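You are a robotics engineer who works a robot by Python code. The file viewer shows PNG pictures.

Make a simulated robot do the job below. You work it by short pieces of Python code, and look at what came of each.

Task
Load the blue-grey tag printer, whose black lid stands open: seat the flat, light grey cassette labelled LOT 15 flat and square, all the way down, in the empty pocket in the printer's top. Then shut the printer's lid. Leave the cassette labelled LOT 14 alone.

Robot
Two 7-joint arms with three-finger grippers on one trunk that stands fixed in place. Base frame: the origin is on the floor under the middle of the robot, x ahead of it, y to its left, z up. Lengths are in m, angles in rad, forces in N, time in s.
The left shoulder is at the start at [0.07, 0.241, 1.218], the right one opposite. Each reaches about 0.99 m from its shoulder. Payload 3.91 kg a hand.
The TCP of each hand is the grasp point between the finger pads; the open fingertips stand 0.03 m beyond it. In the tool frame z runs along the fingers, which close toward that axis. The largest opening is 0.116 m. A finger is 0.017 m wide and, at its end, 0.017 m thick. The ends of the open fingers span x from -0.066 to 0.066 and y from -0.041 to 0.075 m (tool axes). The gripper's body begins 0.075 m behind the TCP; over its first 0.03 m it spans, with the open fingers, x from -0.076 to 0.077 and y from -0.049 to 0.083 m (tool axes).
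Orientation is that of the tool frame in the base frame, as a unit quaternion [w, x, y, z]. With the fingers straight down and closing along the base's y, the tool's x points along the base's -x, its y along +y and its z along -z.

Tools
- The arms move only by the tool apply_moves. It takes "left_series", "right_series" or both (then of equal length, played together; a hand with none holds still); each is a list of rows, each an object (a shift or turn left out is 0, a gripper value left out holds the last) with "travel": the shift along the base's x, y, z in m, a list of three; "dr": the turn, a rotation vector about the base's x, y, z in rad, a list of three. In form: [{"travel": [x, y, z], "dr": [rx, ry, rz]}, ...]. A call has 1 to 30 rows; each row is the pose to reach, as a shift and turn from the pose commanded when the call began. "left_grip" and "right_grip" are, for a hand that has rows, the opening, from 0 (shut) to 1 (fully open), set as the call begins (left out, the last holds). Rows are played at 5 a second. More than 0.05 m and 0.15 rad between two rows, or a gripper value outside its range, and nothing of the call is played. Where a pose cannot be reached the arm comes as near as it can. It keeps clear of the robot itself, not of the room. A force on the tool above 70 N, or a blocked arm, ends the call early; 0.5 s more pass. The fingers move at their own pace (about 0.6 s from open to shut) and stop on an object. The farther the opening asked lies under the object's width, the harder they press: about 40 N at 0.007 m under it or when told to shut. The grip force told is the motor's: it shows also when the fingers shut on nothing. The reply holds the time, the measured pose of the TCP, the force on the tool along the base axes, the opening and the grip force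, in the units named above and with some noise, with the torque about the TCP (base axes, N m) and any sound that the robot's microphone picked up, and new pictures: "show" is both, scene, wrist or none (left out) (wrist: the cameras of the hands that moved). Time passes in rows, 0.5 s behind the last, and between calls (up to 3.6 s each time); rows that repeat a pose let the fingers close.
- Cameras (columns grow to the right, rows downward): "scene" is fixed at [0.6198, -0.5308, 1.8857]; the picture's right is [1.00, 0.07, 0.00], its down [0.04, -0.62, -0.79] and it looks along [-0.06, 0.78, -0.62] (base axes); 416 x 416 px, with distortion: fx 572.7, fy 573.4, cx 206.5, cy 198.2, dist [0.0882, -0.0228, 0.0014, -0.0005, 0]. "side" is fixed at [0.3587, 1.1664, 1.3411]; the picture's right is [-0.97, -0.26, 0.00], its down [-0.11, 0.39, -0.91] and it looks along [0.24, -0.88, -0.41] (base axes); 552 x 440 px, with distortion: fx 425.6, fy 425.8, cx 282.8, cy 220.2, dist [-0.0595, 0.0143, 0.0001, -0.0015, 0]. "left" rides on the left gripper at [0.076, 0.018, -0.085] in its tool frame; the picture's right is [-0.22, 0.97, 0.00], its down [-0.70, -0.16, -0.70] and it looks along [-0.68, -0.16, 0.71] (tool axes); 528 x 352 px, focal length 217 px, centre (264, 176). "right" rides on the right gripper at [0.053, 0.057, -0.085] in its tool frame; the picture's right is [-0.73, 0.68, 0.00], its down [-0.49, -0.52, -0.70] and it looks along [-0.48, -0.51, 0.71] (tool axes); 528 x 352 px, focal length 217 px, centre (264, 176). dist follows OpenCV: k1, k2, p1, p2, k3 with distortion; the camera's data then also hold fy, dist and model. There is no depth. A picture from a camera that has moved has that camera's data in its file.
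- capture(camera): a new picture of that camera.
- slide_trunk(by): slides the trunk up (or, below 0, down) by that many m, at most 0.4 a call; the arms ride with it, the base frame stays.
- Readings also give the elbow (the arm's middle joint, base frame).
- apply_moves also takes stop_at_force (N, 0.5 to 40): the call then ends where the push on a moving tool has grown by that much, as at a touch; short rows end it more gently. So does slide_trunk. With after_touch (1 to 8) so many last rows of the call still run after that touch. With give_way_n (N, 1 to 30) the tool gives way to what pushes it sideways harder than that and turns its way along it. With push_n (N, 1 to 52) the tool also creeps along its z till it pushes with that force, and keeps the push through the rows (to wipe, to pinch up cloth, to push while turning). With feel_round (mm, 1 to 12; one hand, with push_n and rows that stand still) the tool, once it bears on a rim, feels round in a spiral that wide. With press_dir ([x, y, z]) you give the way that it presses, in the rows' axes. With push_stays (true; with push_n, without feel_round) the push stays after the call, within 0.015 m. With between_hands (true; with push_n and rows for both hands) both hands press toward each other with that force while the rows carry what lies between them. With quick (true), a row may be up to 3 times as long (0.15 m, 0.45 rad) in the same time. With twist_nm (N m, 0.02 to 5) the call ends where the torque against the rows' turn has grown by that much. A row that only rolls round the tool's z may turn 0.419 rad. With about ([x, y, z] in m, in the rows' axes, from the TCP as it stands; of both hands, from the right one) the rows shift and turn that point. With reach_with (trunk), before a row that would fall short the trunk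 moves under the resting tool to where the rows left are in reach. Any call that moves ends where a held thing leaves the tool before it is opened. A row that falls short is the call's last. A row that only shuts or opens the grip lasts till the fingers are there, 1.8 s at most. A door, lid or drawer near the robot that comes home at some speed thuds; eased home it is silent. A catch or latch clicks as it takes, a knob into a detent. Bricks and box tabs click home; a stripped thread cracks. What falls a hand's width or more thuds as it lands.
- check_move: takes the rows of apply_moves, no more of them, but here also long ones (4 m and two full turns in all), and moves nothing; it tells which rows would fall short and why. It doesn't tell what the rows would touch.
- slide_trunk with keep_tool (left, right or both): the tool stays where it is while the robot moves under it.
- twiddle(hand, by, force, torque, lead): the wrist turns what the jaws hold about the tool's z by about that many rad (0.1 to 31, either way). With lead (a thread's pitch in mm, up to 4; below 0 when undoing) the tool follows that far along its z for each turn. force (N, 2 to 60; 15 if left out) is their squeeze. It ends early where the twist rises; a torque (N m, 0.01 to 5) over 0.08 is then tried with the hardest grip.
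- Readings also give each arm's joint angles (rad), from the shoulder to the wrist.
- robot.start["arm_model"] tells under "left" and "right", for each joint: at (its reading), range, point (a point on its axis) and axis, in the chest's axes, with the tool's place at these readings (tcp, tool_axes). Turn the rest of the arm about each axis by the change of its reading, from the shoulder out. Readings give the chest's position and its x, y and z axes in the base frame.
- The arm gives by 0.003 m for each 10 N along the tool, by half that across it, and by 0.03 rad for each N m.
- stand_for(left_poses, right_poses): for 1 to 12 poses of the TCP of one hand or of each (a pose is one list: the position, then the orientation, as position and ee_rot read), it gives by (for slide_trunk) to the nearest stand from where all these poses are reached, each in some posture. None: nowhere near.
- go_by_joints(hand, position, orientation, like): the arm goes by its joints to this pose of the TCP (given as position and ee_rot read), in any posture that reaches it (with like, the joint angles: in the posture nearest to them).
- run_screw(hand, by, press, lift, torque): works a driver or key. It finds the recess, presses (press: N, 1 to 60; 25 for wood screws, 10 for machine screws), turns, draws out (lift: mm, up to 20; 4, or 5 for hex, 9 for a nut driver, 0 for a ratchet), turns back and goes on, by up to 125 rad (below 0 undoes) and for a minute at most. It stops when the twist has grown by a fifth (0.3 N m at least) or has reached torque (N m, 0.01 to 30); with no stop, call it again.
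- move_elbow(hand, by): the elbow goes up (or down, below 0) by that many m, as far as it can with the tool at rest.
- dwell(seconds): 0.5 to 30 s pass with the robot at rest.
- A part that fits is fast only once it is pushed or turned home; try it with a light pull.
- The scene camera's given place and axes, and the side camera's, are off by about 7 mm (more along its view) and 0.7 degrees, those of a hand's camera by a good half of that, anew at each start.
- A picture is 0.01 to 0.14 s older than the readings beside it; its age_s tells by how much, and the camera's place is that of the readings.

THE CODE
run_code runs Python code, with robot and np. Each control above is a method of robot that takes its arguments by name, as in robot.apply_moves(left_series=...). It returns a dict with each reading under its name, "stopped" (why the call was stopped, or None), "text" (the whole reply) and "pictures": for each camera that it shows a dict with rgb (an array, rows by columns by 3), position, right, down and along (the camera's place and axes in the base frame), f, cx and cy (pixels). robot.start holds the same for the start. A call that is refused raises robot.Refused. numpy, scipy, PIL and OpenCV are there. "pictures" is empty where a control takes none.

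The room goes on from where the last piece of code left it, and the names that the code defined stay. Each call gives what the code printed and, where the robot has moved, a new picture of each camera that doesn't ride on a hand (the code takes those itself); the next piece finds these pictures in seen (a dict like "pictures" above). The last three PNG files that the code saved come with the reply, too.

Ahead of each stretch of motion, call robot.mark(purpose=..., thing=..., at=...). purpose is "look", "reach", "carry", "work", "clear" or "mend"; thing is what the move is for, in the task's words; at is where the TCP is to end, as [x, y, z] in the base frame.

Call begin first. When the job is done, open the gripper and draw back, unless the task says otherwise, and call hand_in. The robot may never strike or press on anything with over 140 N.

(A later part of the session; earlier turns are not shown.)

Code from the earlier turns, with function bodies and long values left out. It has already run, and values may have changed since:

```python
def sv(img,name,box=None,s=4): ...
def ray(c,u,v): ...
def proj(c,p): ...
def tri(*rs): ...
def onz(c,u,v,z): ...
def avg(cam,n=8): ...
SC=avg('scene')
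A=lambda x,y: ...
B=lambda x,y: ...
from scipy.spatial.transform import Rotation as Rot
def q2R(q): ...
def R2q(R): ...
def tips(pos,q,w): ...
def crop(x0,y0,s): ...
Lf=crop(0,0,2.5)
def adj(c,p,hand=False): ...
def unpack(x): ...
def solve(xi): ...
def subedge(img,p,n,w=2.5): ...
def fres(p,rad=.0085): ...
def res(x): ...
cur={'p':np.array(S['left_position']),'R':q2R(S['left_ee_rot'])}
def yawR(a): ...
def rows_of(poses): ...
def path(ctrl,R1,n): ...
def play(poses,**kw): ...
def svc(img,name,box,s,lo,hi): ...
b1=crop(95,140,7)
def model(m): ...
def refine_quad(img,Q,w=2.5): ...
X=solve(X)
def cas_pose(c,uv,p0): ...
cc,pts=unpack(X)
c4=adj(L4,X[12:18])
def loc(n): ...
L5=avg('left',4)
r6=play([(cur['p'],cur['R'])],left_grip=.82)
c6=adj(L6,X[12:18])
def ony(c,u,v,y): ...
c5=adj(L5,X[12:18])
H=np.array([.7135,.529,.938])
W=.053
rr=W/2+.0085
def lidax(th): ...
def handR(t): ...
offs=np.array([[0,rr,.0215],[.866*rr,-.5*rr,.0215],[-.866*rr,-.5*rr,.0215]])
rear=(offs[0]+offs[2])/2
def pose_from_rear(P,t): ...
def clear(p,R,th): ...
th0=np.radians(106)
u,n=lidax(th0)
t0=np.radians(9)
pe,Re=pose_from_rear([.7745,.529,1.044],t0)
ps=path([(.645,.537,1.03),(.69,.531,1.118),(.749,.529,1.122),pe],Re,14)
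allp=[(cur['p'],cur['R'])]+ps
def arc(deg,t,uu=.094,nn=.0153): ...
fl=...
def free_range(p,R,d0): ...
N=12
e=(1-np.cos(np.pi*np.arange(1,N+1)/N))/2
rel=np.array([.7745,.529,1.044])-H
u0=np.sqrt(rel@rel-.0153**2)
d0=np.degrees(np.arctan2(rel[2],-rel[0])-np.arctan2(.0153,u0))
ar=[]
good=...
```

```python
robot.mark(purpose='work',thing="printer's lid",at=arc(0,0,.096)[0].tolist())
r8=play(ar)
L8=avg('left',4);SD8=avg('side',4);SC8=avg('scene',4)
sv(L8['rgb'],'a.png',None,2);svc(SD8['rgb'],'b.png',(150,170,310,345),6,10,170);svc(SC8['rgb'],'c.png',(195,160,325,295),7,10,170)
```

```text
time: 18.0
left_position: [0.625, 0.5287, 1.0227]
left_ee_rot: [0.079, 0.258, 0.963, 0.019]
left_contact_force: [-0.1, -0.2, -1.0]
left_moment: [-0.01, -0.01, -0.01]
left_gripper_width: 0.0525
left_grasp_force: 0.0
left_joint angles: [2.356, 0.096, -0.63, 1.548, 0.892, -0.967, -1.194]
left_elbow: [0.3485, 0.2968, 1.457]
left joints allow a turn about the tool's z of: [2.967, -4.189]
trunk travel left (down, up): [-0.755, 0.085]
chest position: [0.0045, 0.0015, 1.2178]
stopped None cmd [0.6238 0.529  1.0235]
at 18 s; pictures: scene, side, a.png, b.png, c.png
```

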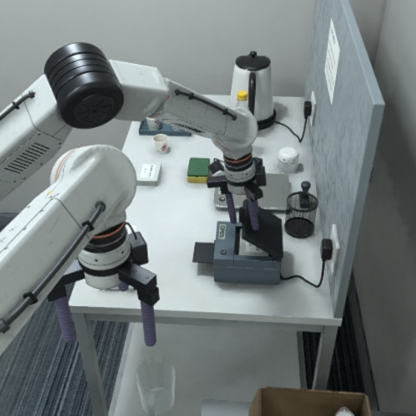

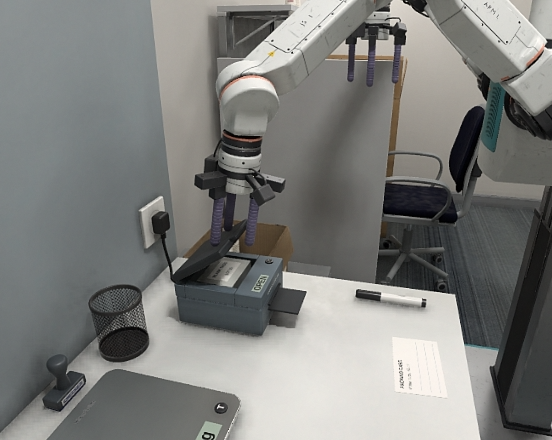

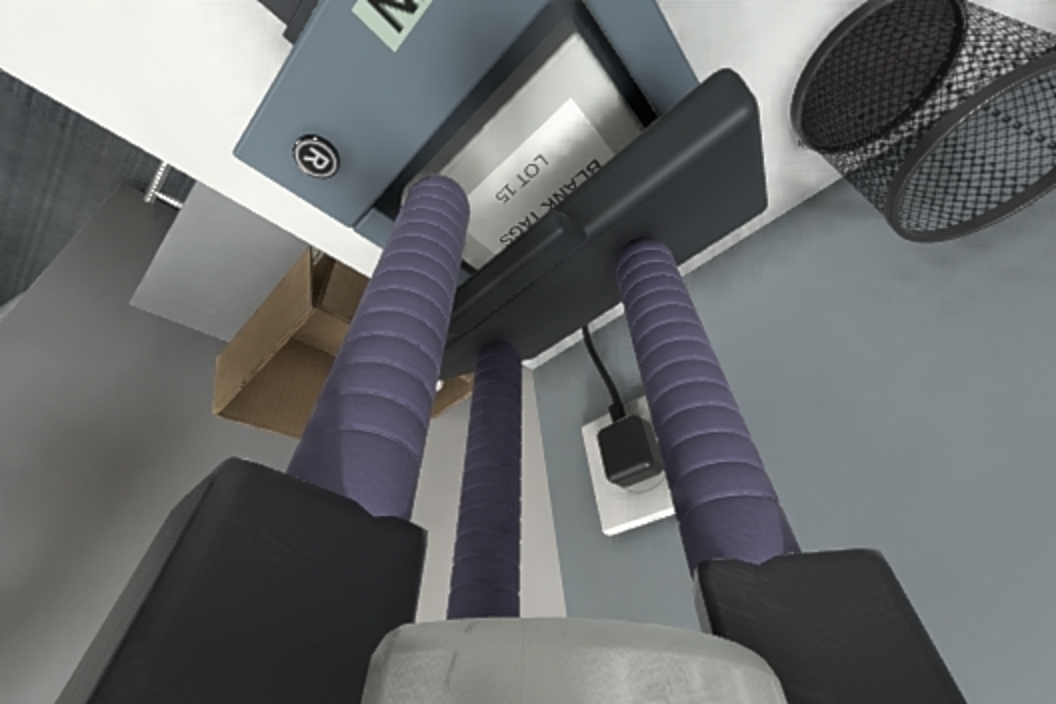

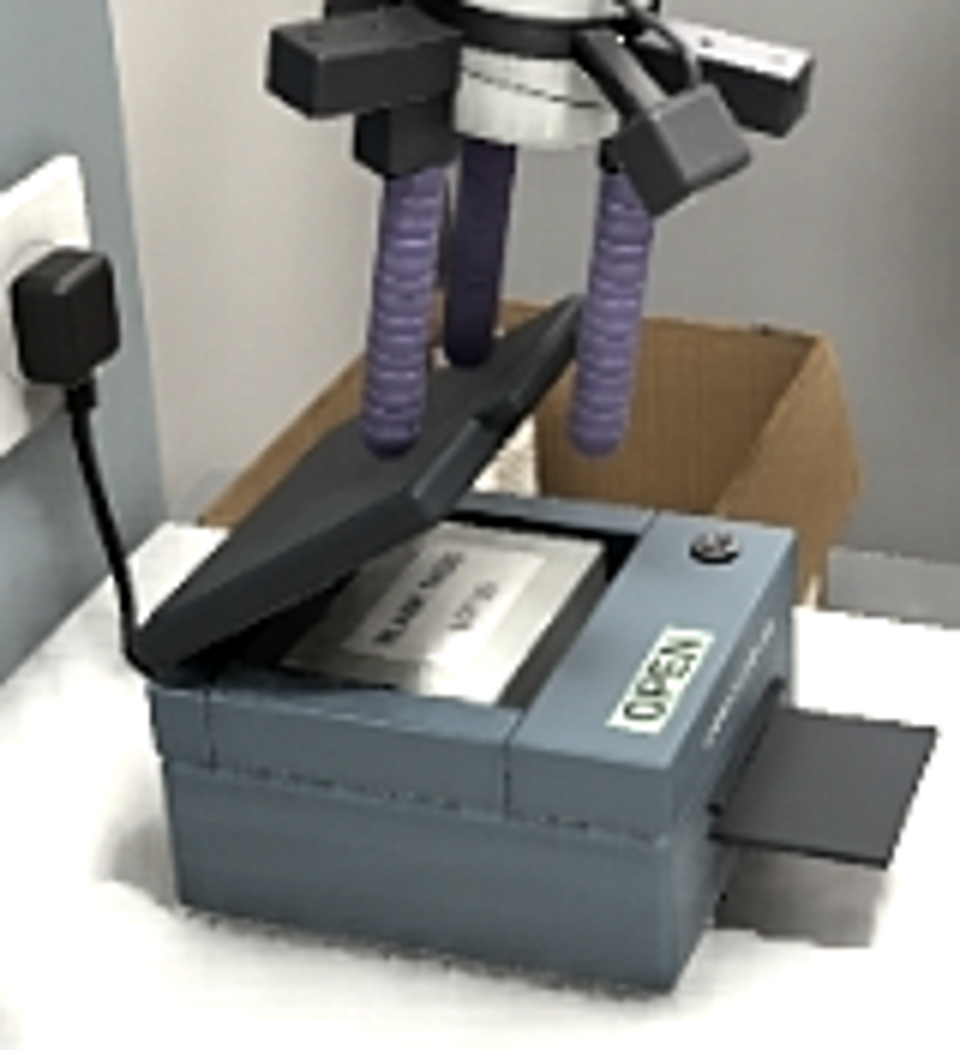

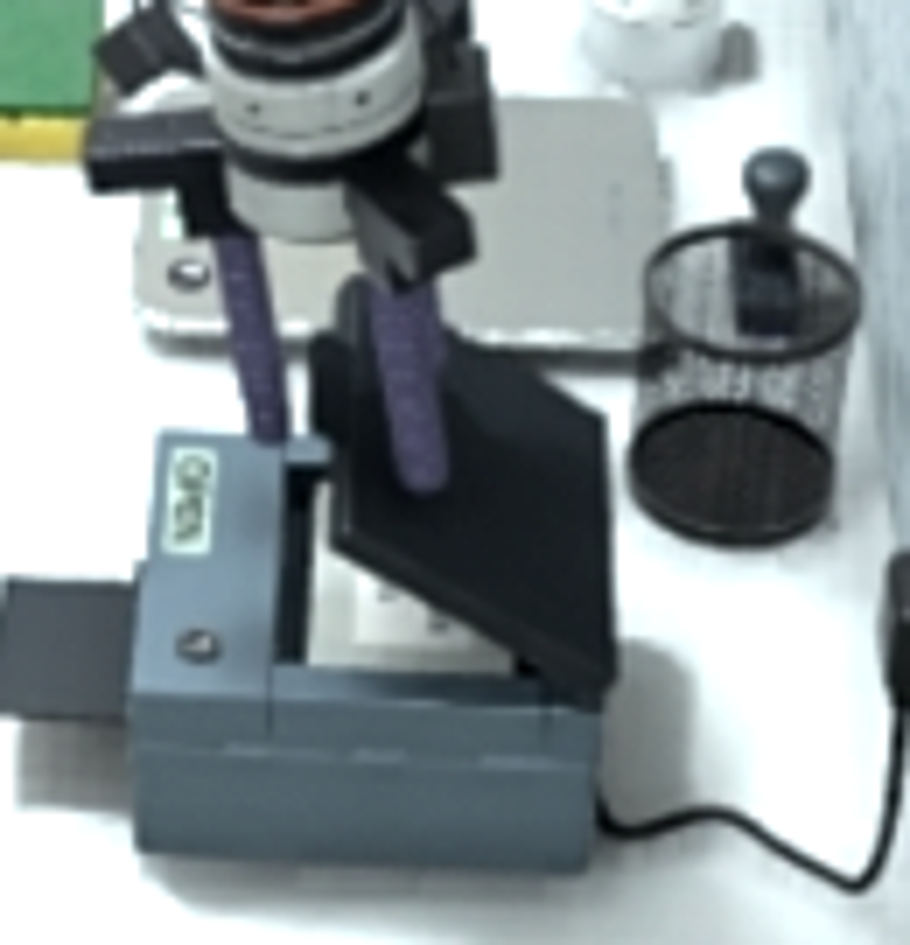

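```python
ds=[30,24,18,12,7,3.5,1.5,0,-1,-2,-2.8]
ar2=[arc(d,np.interp(d,[5,35],[1.5,9]),np.interp(d,[5,35],[.097,.095])) for d in ds]
print(ar2[-1][0]+ar2[-1][1].apply(offs))
robot.mark(purpose='work',thing="printer's lid",at=arc(0,1.5,.097)[0].tolist())
r9=play(ar2,stop_at_force=12)
L9=avg('left',4);SD9=avg('side',4);SC9=avg('scene',4)
sv(L9['rgb'],'a.png',None,2);svc(SD9['rgb'],'b.png',(150,170,310,345),6,10,170);svc(SC9['rgb'],'c.png',(195,160,325,295),7,10,170)
```

```text
[[0.6159 0.5593 0.9485]
 [0.5634 0.529  0.9472]
 [0.6159 0.4987 0.9485]]
time: 21.4
left_position: [0.6011, 0.528, 0.9788]
left_ee_rot: [0.019, 0.259, 0.966, 0.004]
left_contact_force: [0.0, -1.2, 3.7]
left_moment: [-0.01, -0.07, 0.01]
left_gripper_width: 0.0525
left_grasp_force: 0.0
left_joint angles: [2.271, 0.101, -0.623, 1.538, 0.843, -0.995, -1.145]
left_elbow: [0.3667, 0.2961, 1.433]
left joints allow a turn about the tool's z of: [2.967, -4.189]
trunk travel left (down, up): [-0.755, 0.085]
chest position: [0.0042, 0.001, 1.2177]
heard: thud
stopped in row 10 (left hand): the force on the tool changed by as much as was asked; the commanded pose now lies on the row's line, as far along as the tool got
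stopped stopped in row 10 (left hand): the force on the tool changed by as much as was asked; the commanded pose now lies on the row's line, as far along as the tool got cmd [0.6011 0.528  0.9788]
at 21 s; pictures: scene, side, a.png, b.png, c.png
```

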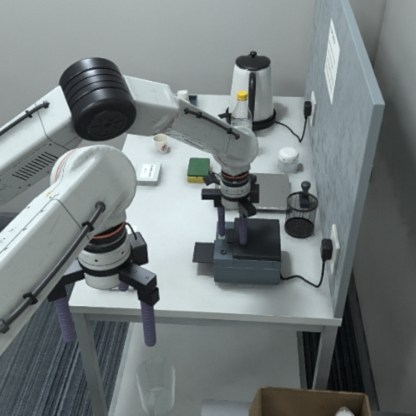

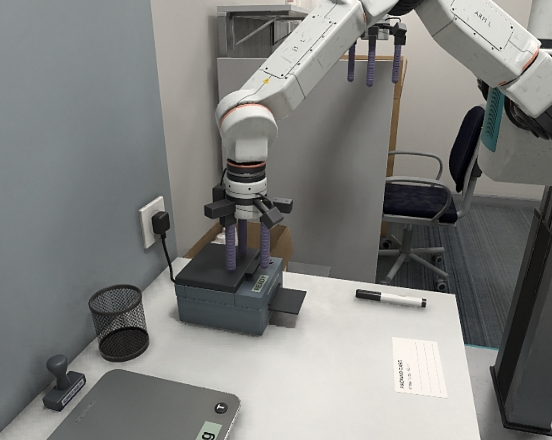

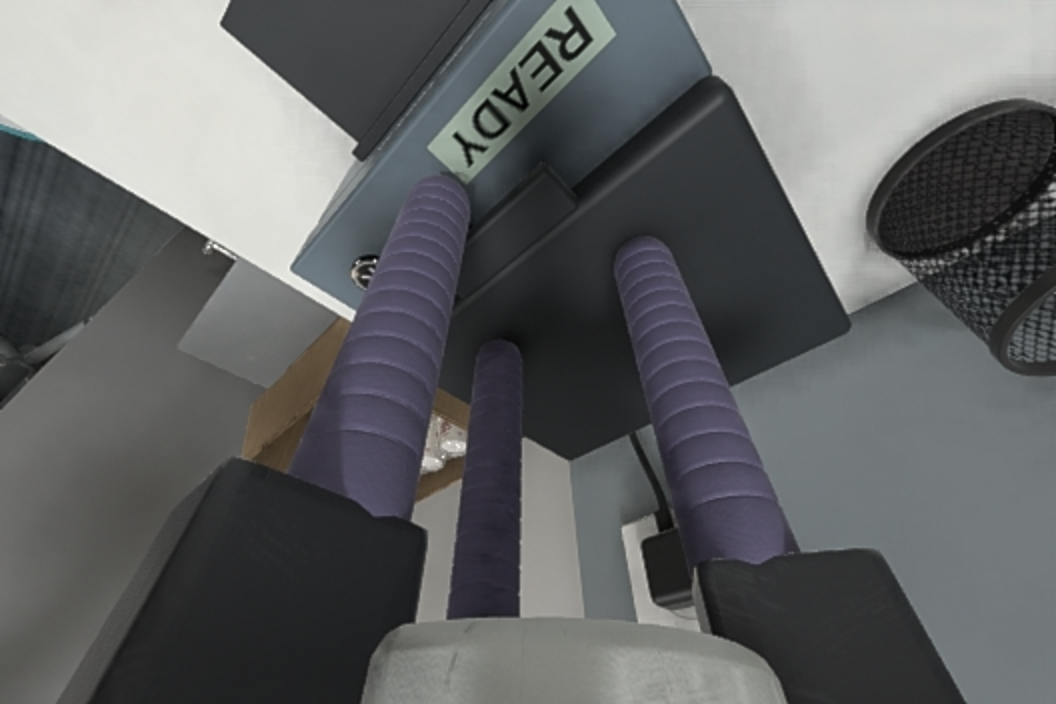

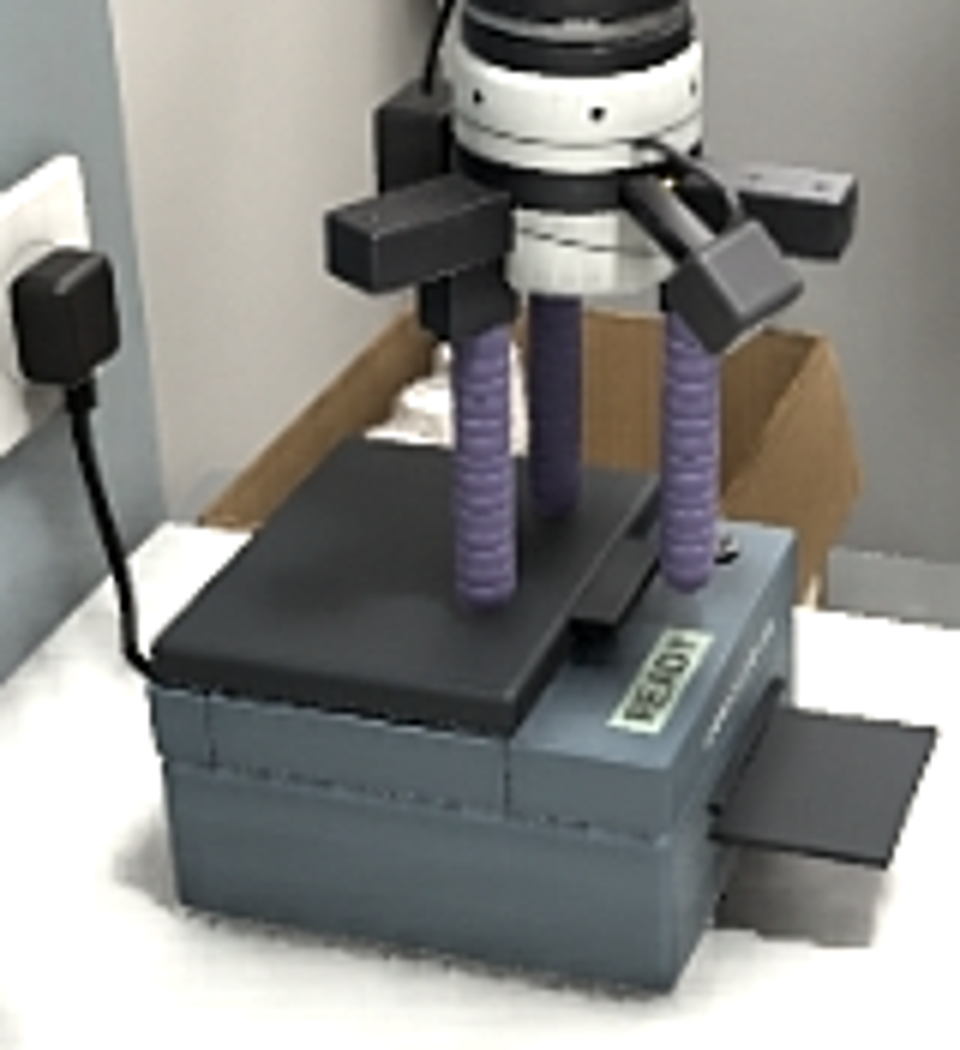

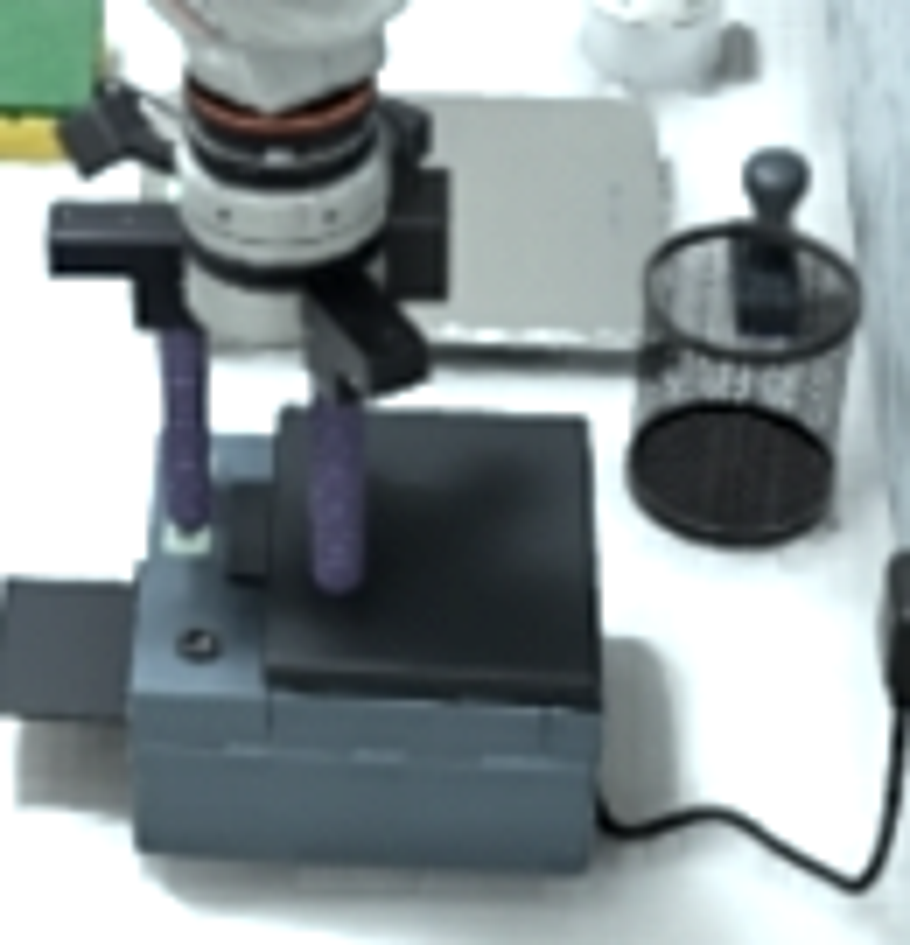

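```python
robot.mark(purpose='clear',thing="printer's lid",at=[.47,.56,1.16])
r10=play(path([(.598,.528,1.08),(.47,.56,1.16)],cur['R'],9),left_grip=1.0)
SDe=avg('side',4);SCe=avg('scene',4)
svc(SDe['rgb'],'a.png',(160,225,315,345),7,10,170)
sv(np.hstack([SC['rgb'][40:330,110:350],SCe['rgb'][40:330,110:350]]),'b.png',None,3)
```

```text
time: 23.5
left_position: [0.4686, 0.5595, 1.1591]
left_ee_rot: [0.014, 0.259, 0.966, 0.002]
left_contact_force: [0.3, 0.2, 0.5]
left_moment: [0.01, 0.01, 0.02]
left_gripper_width: 0.1159
left_grasp_force: 0.1
left_joint angles: [2.705, 0.012, -0.845, 1.784, 0.738, -1.248, -1.168]
left_elbow: [0.2462, 0.2699, 1.5421]
left joints allow a turn about the tool's z of: [2.269, -4.363]
trunk travel left (down, up): [-0.755, 0.085]
chest position: [0.0029, 0.0018, 1.2184]
stopped None cmd [0.47 0.56 1.16]
at 24 s; pictures: scene, side, a.png, b.png
```

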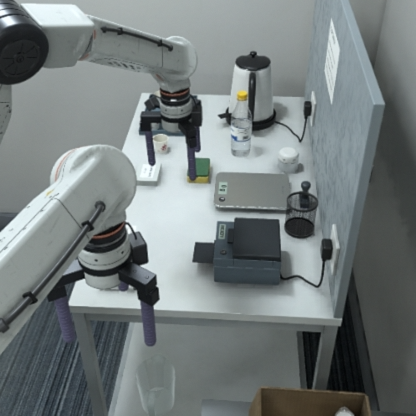

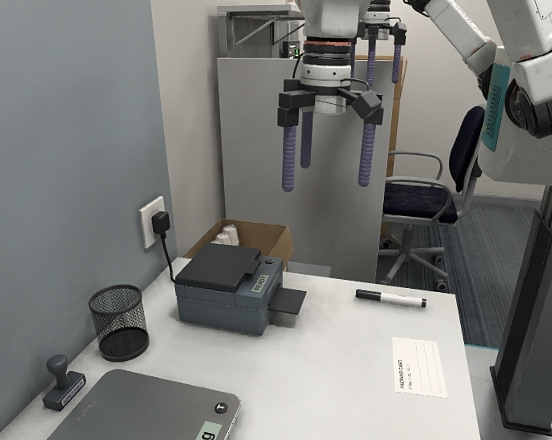

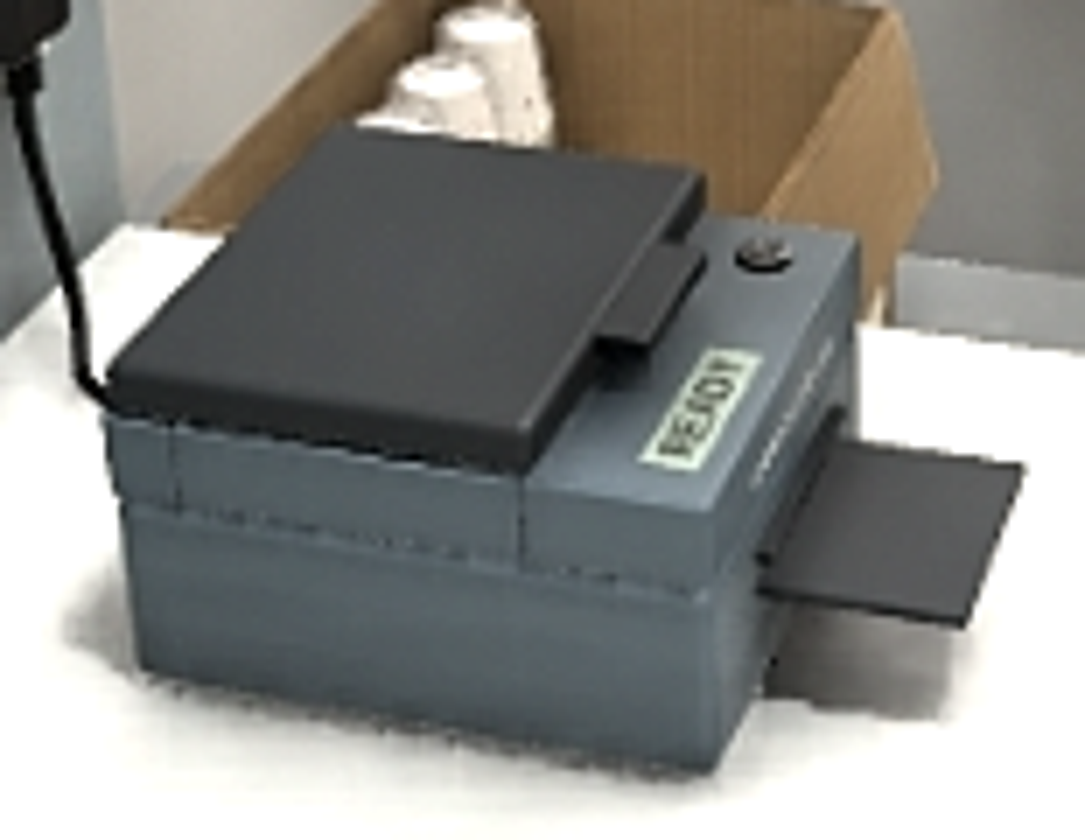

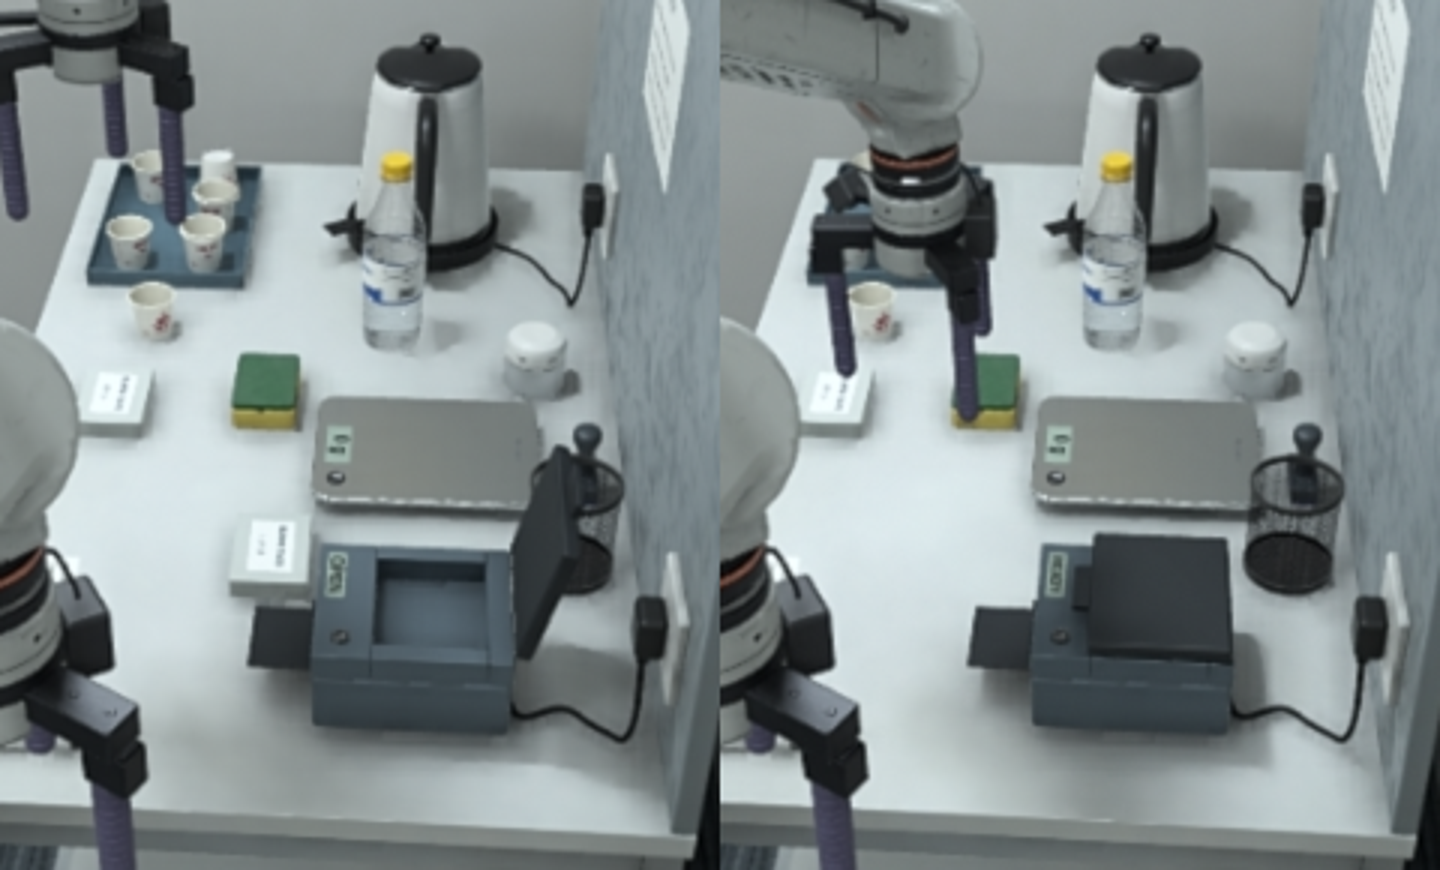

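Request:
hand_in()

```text
Handed in.
```

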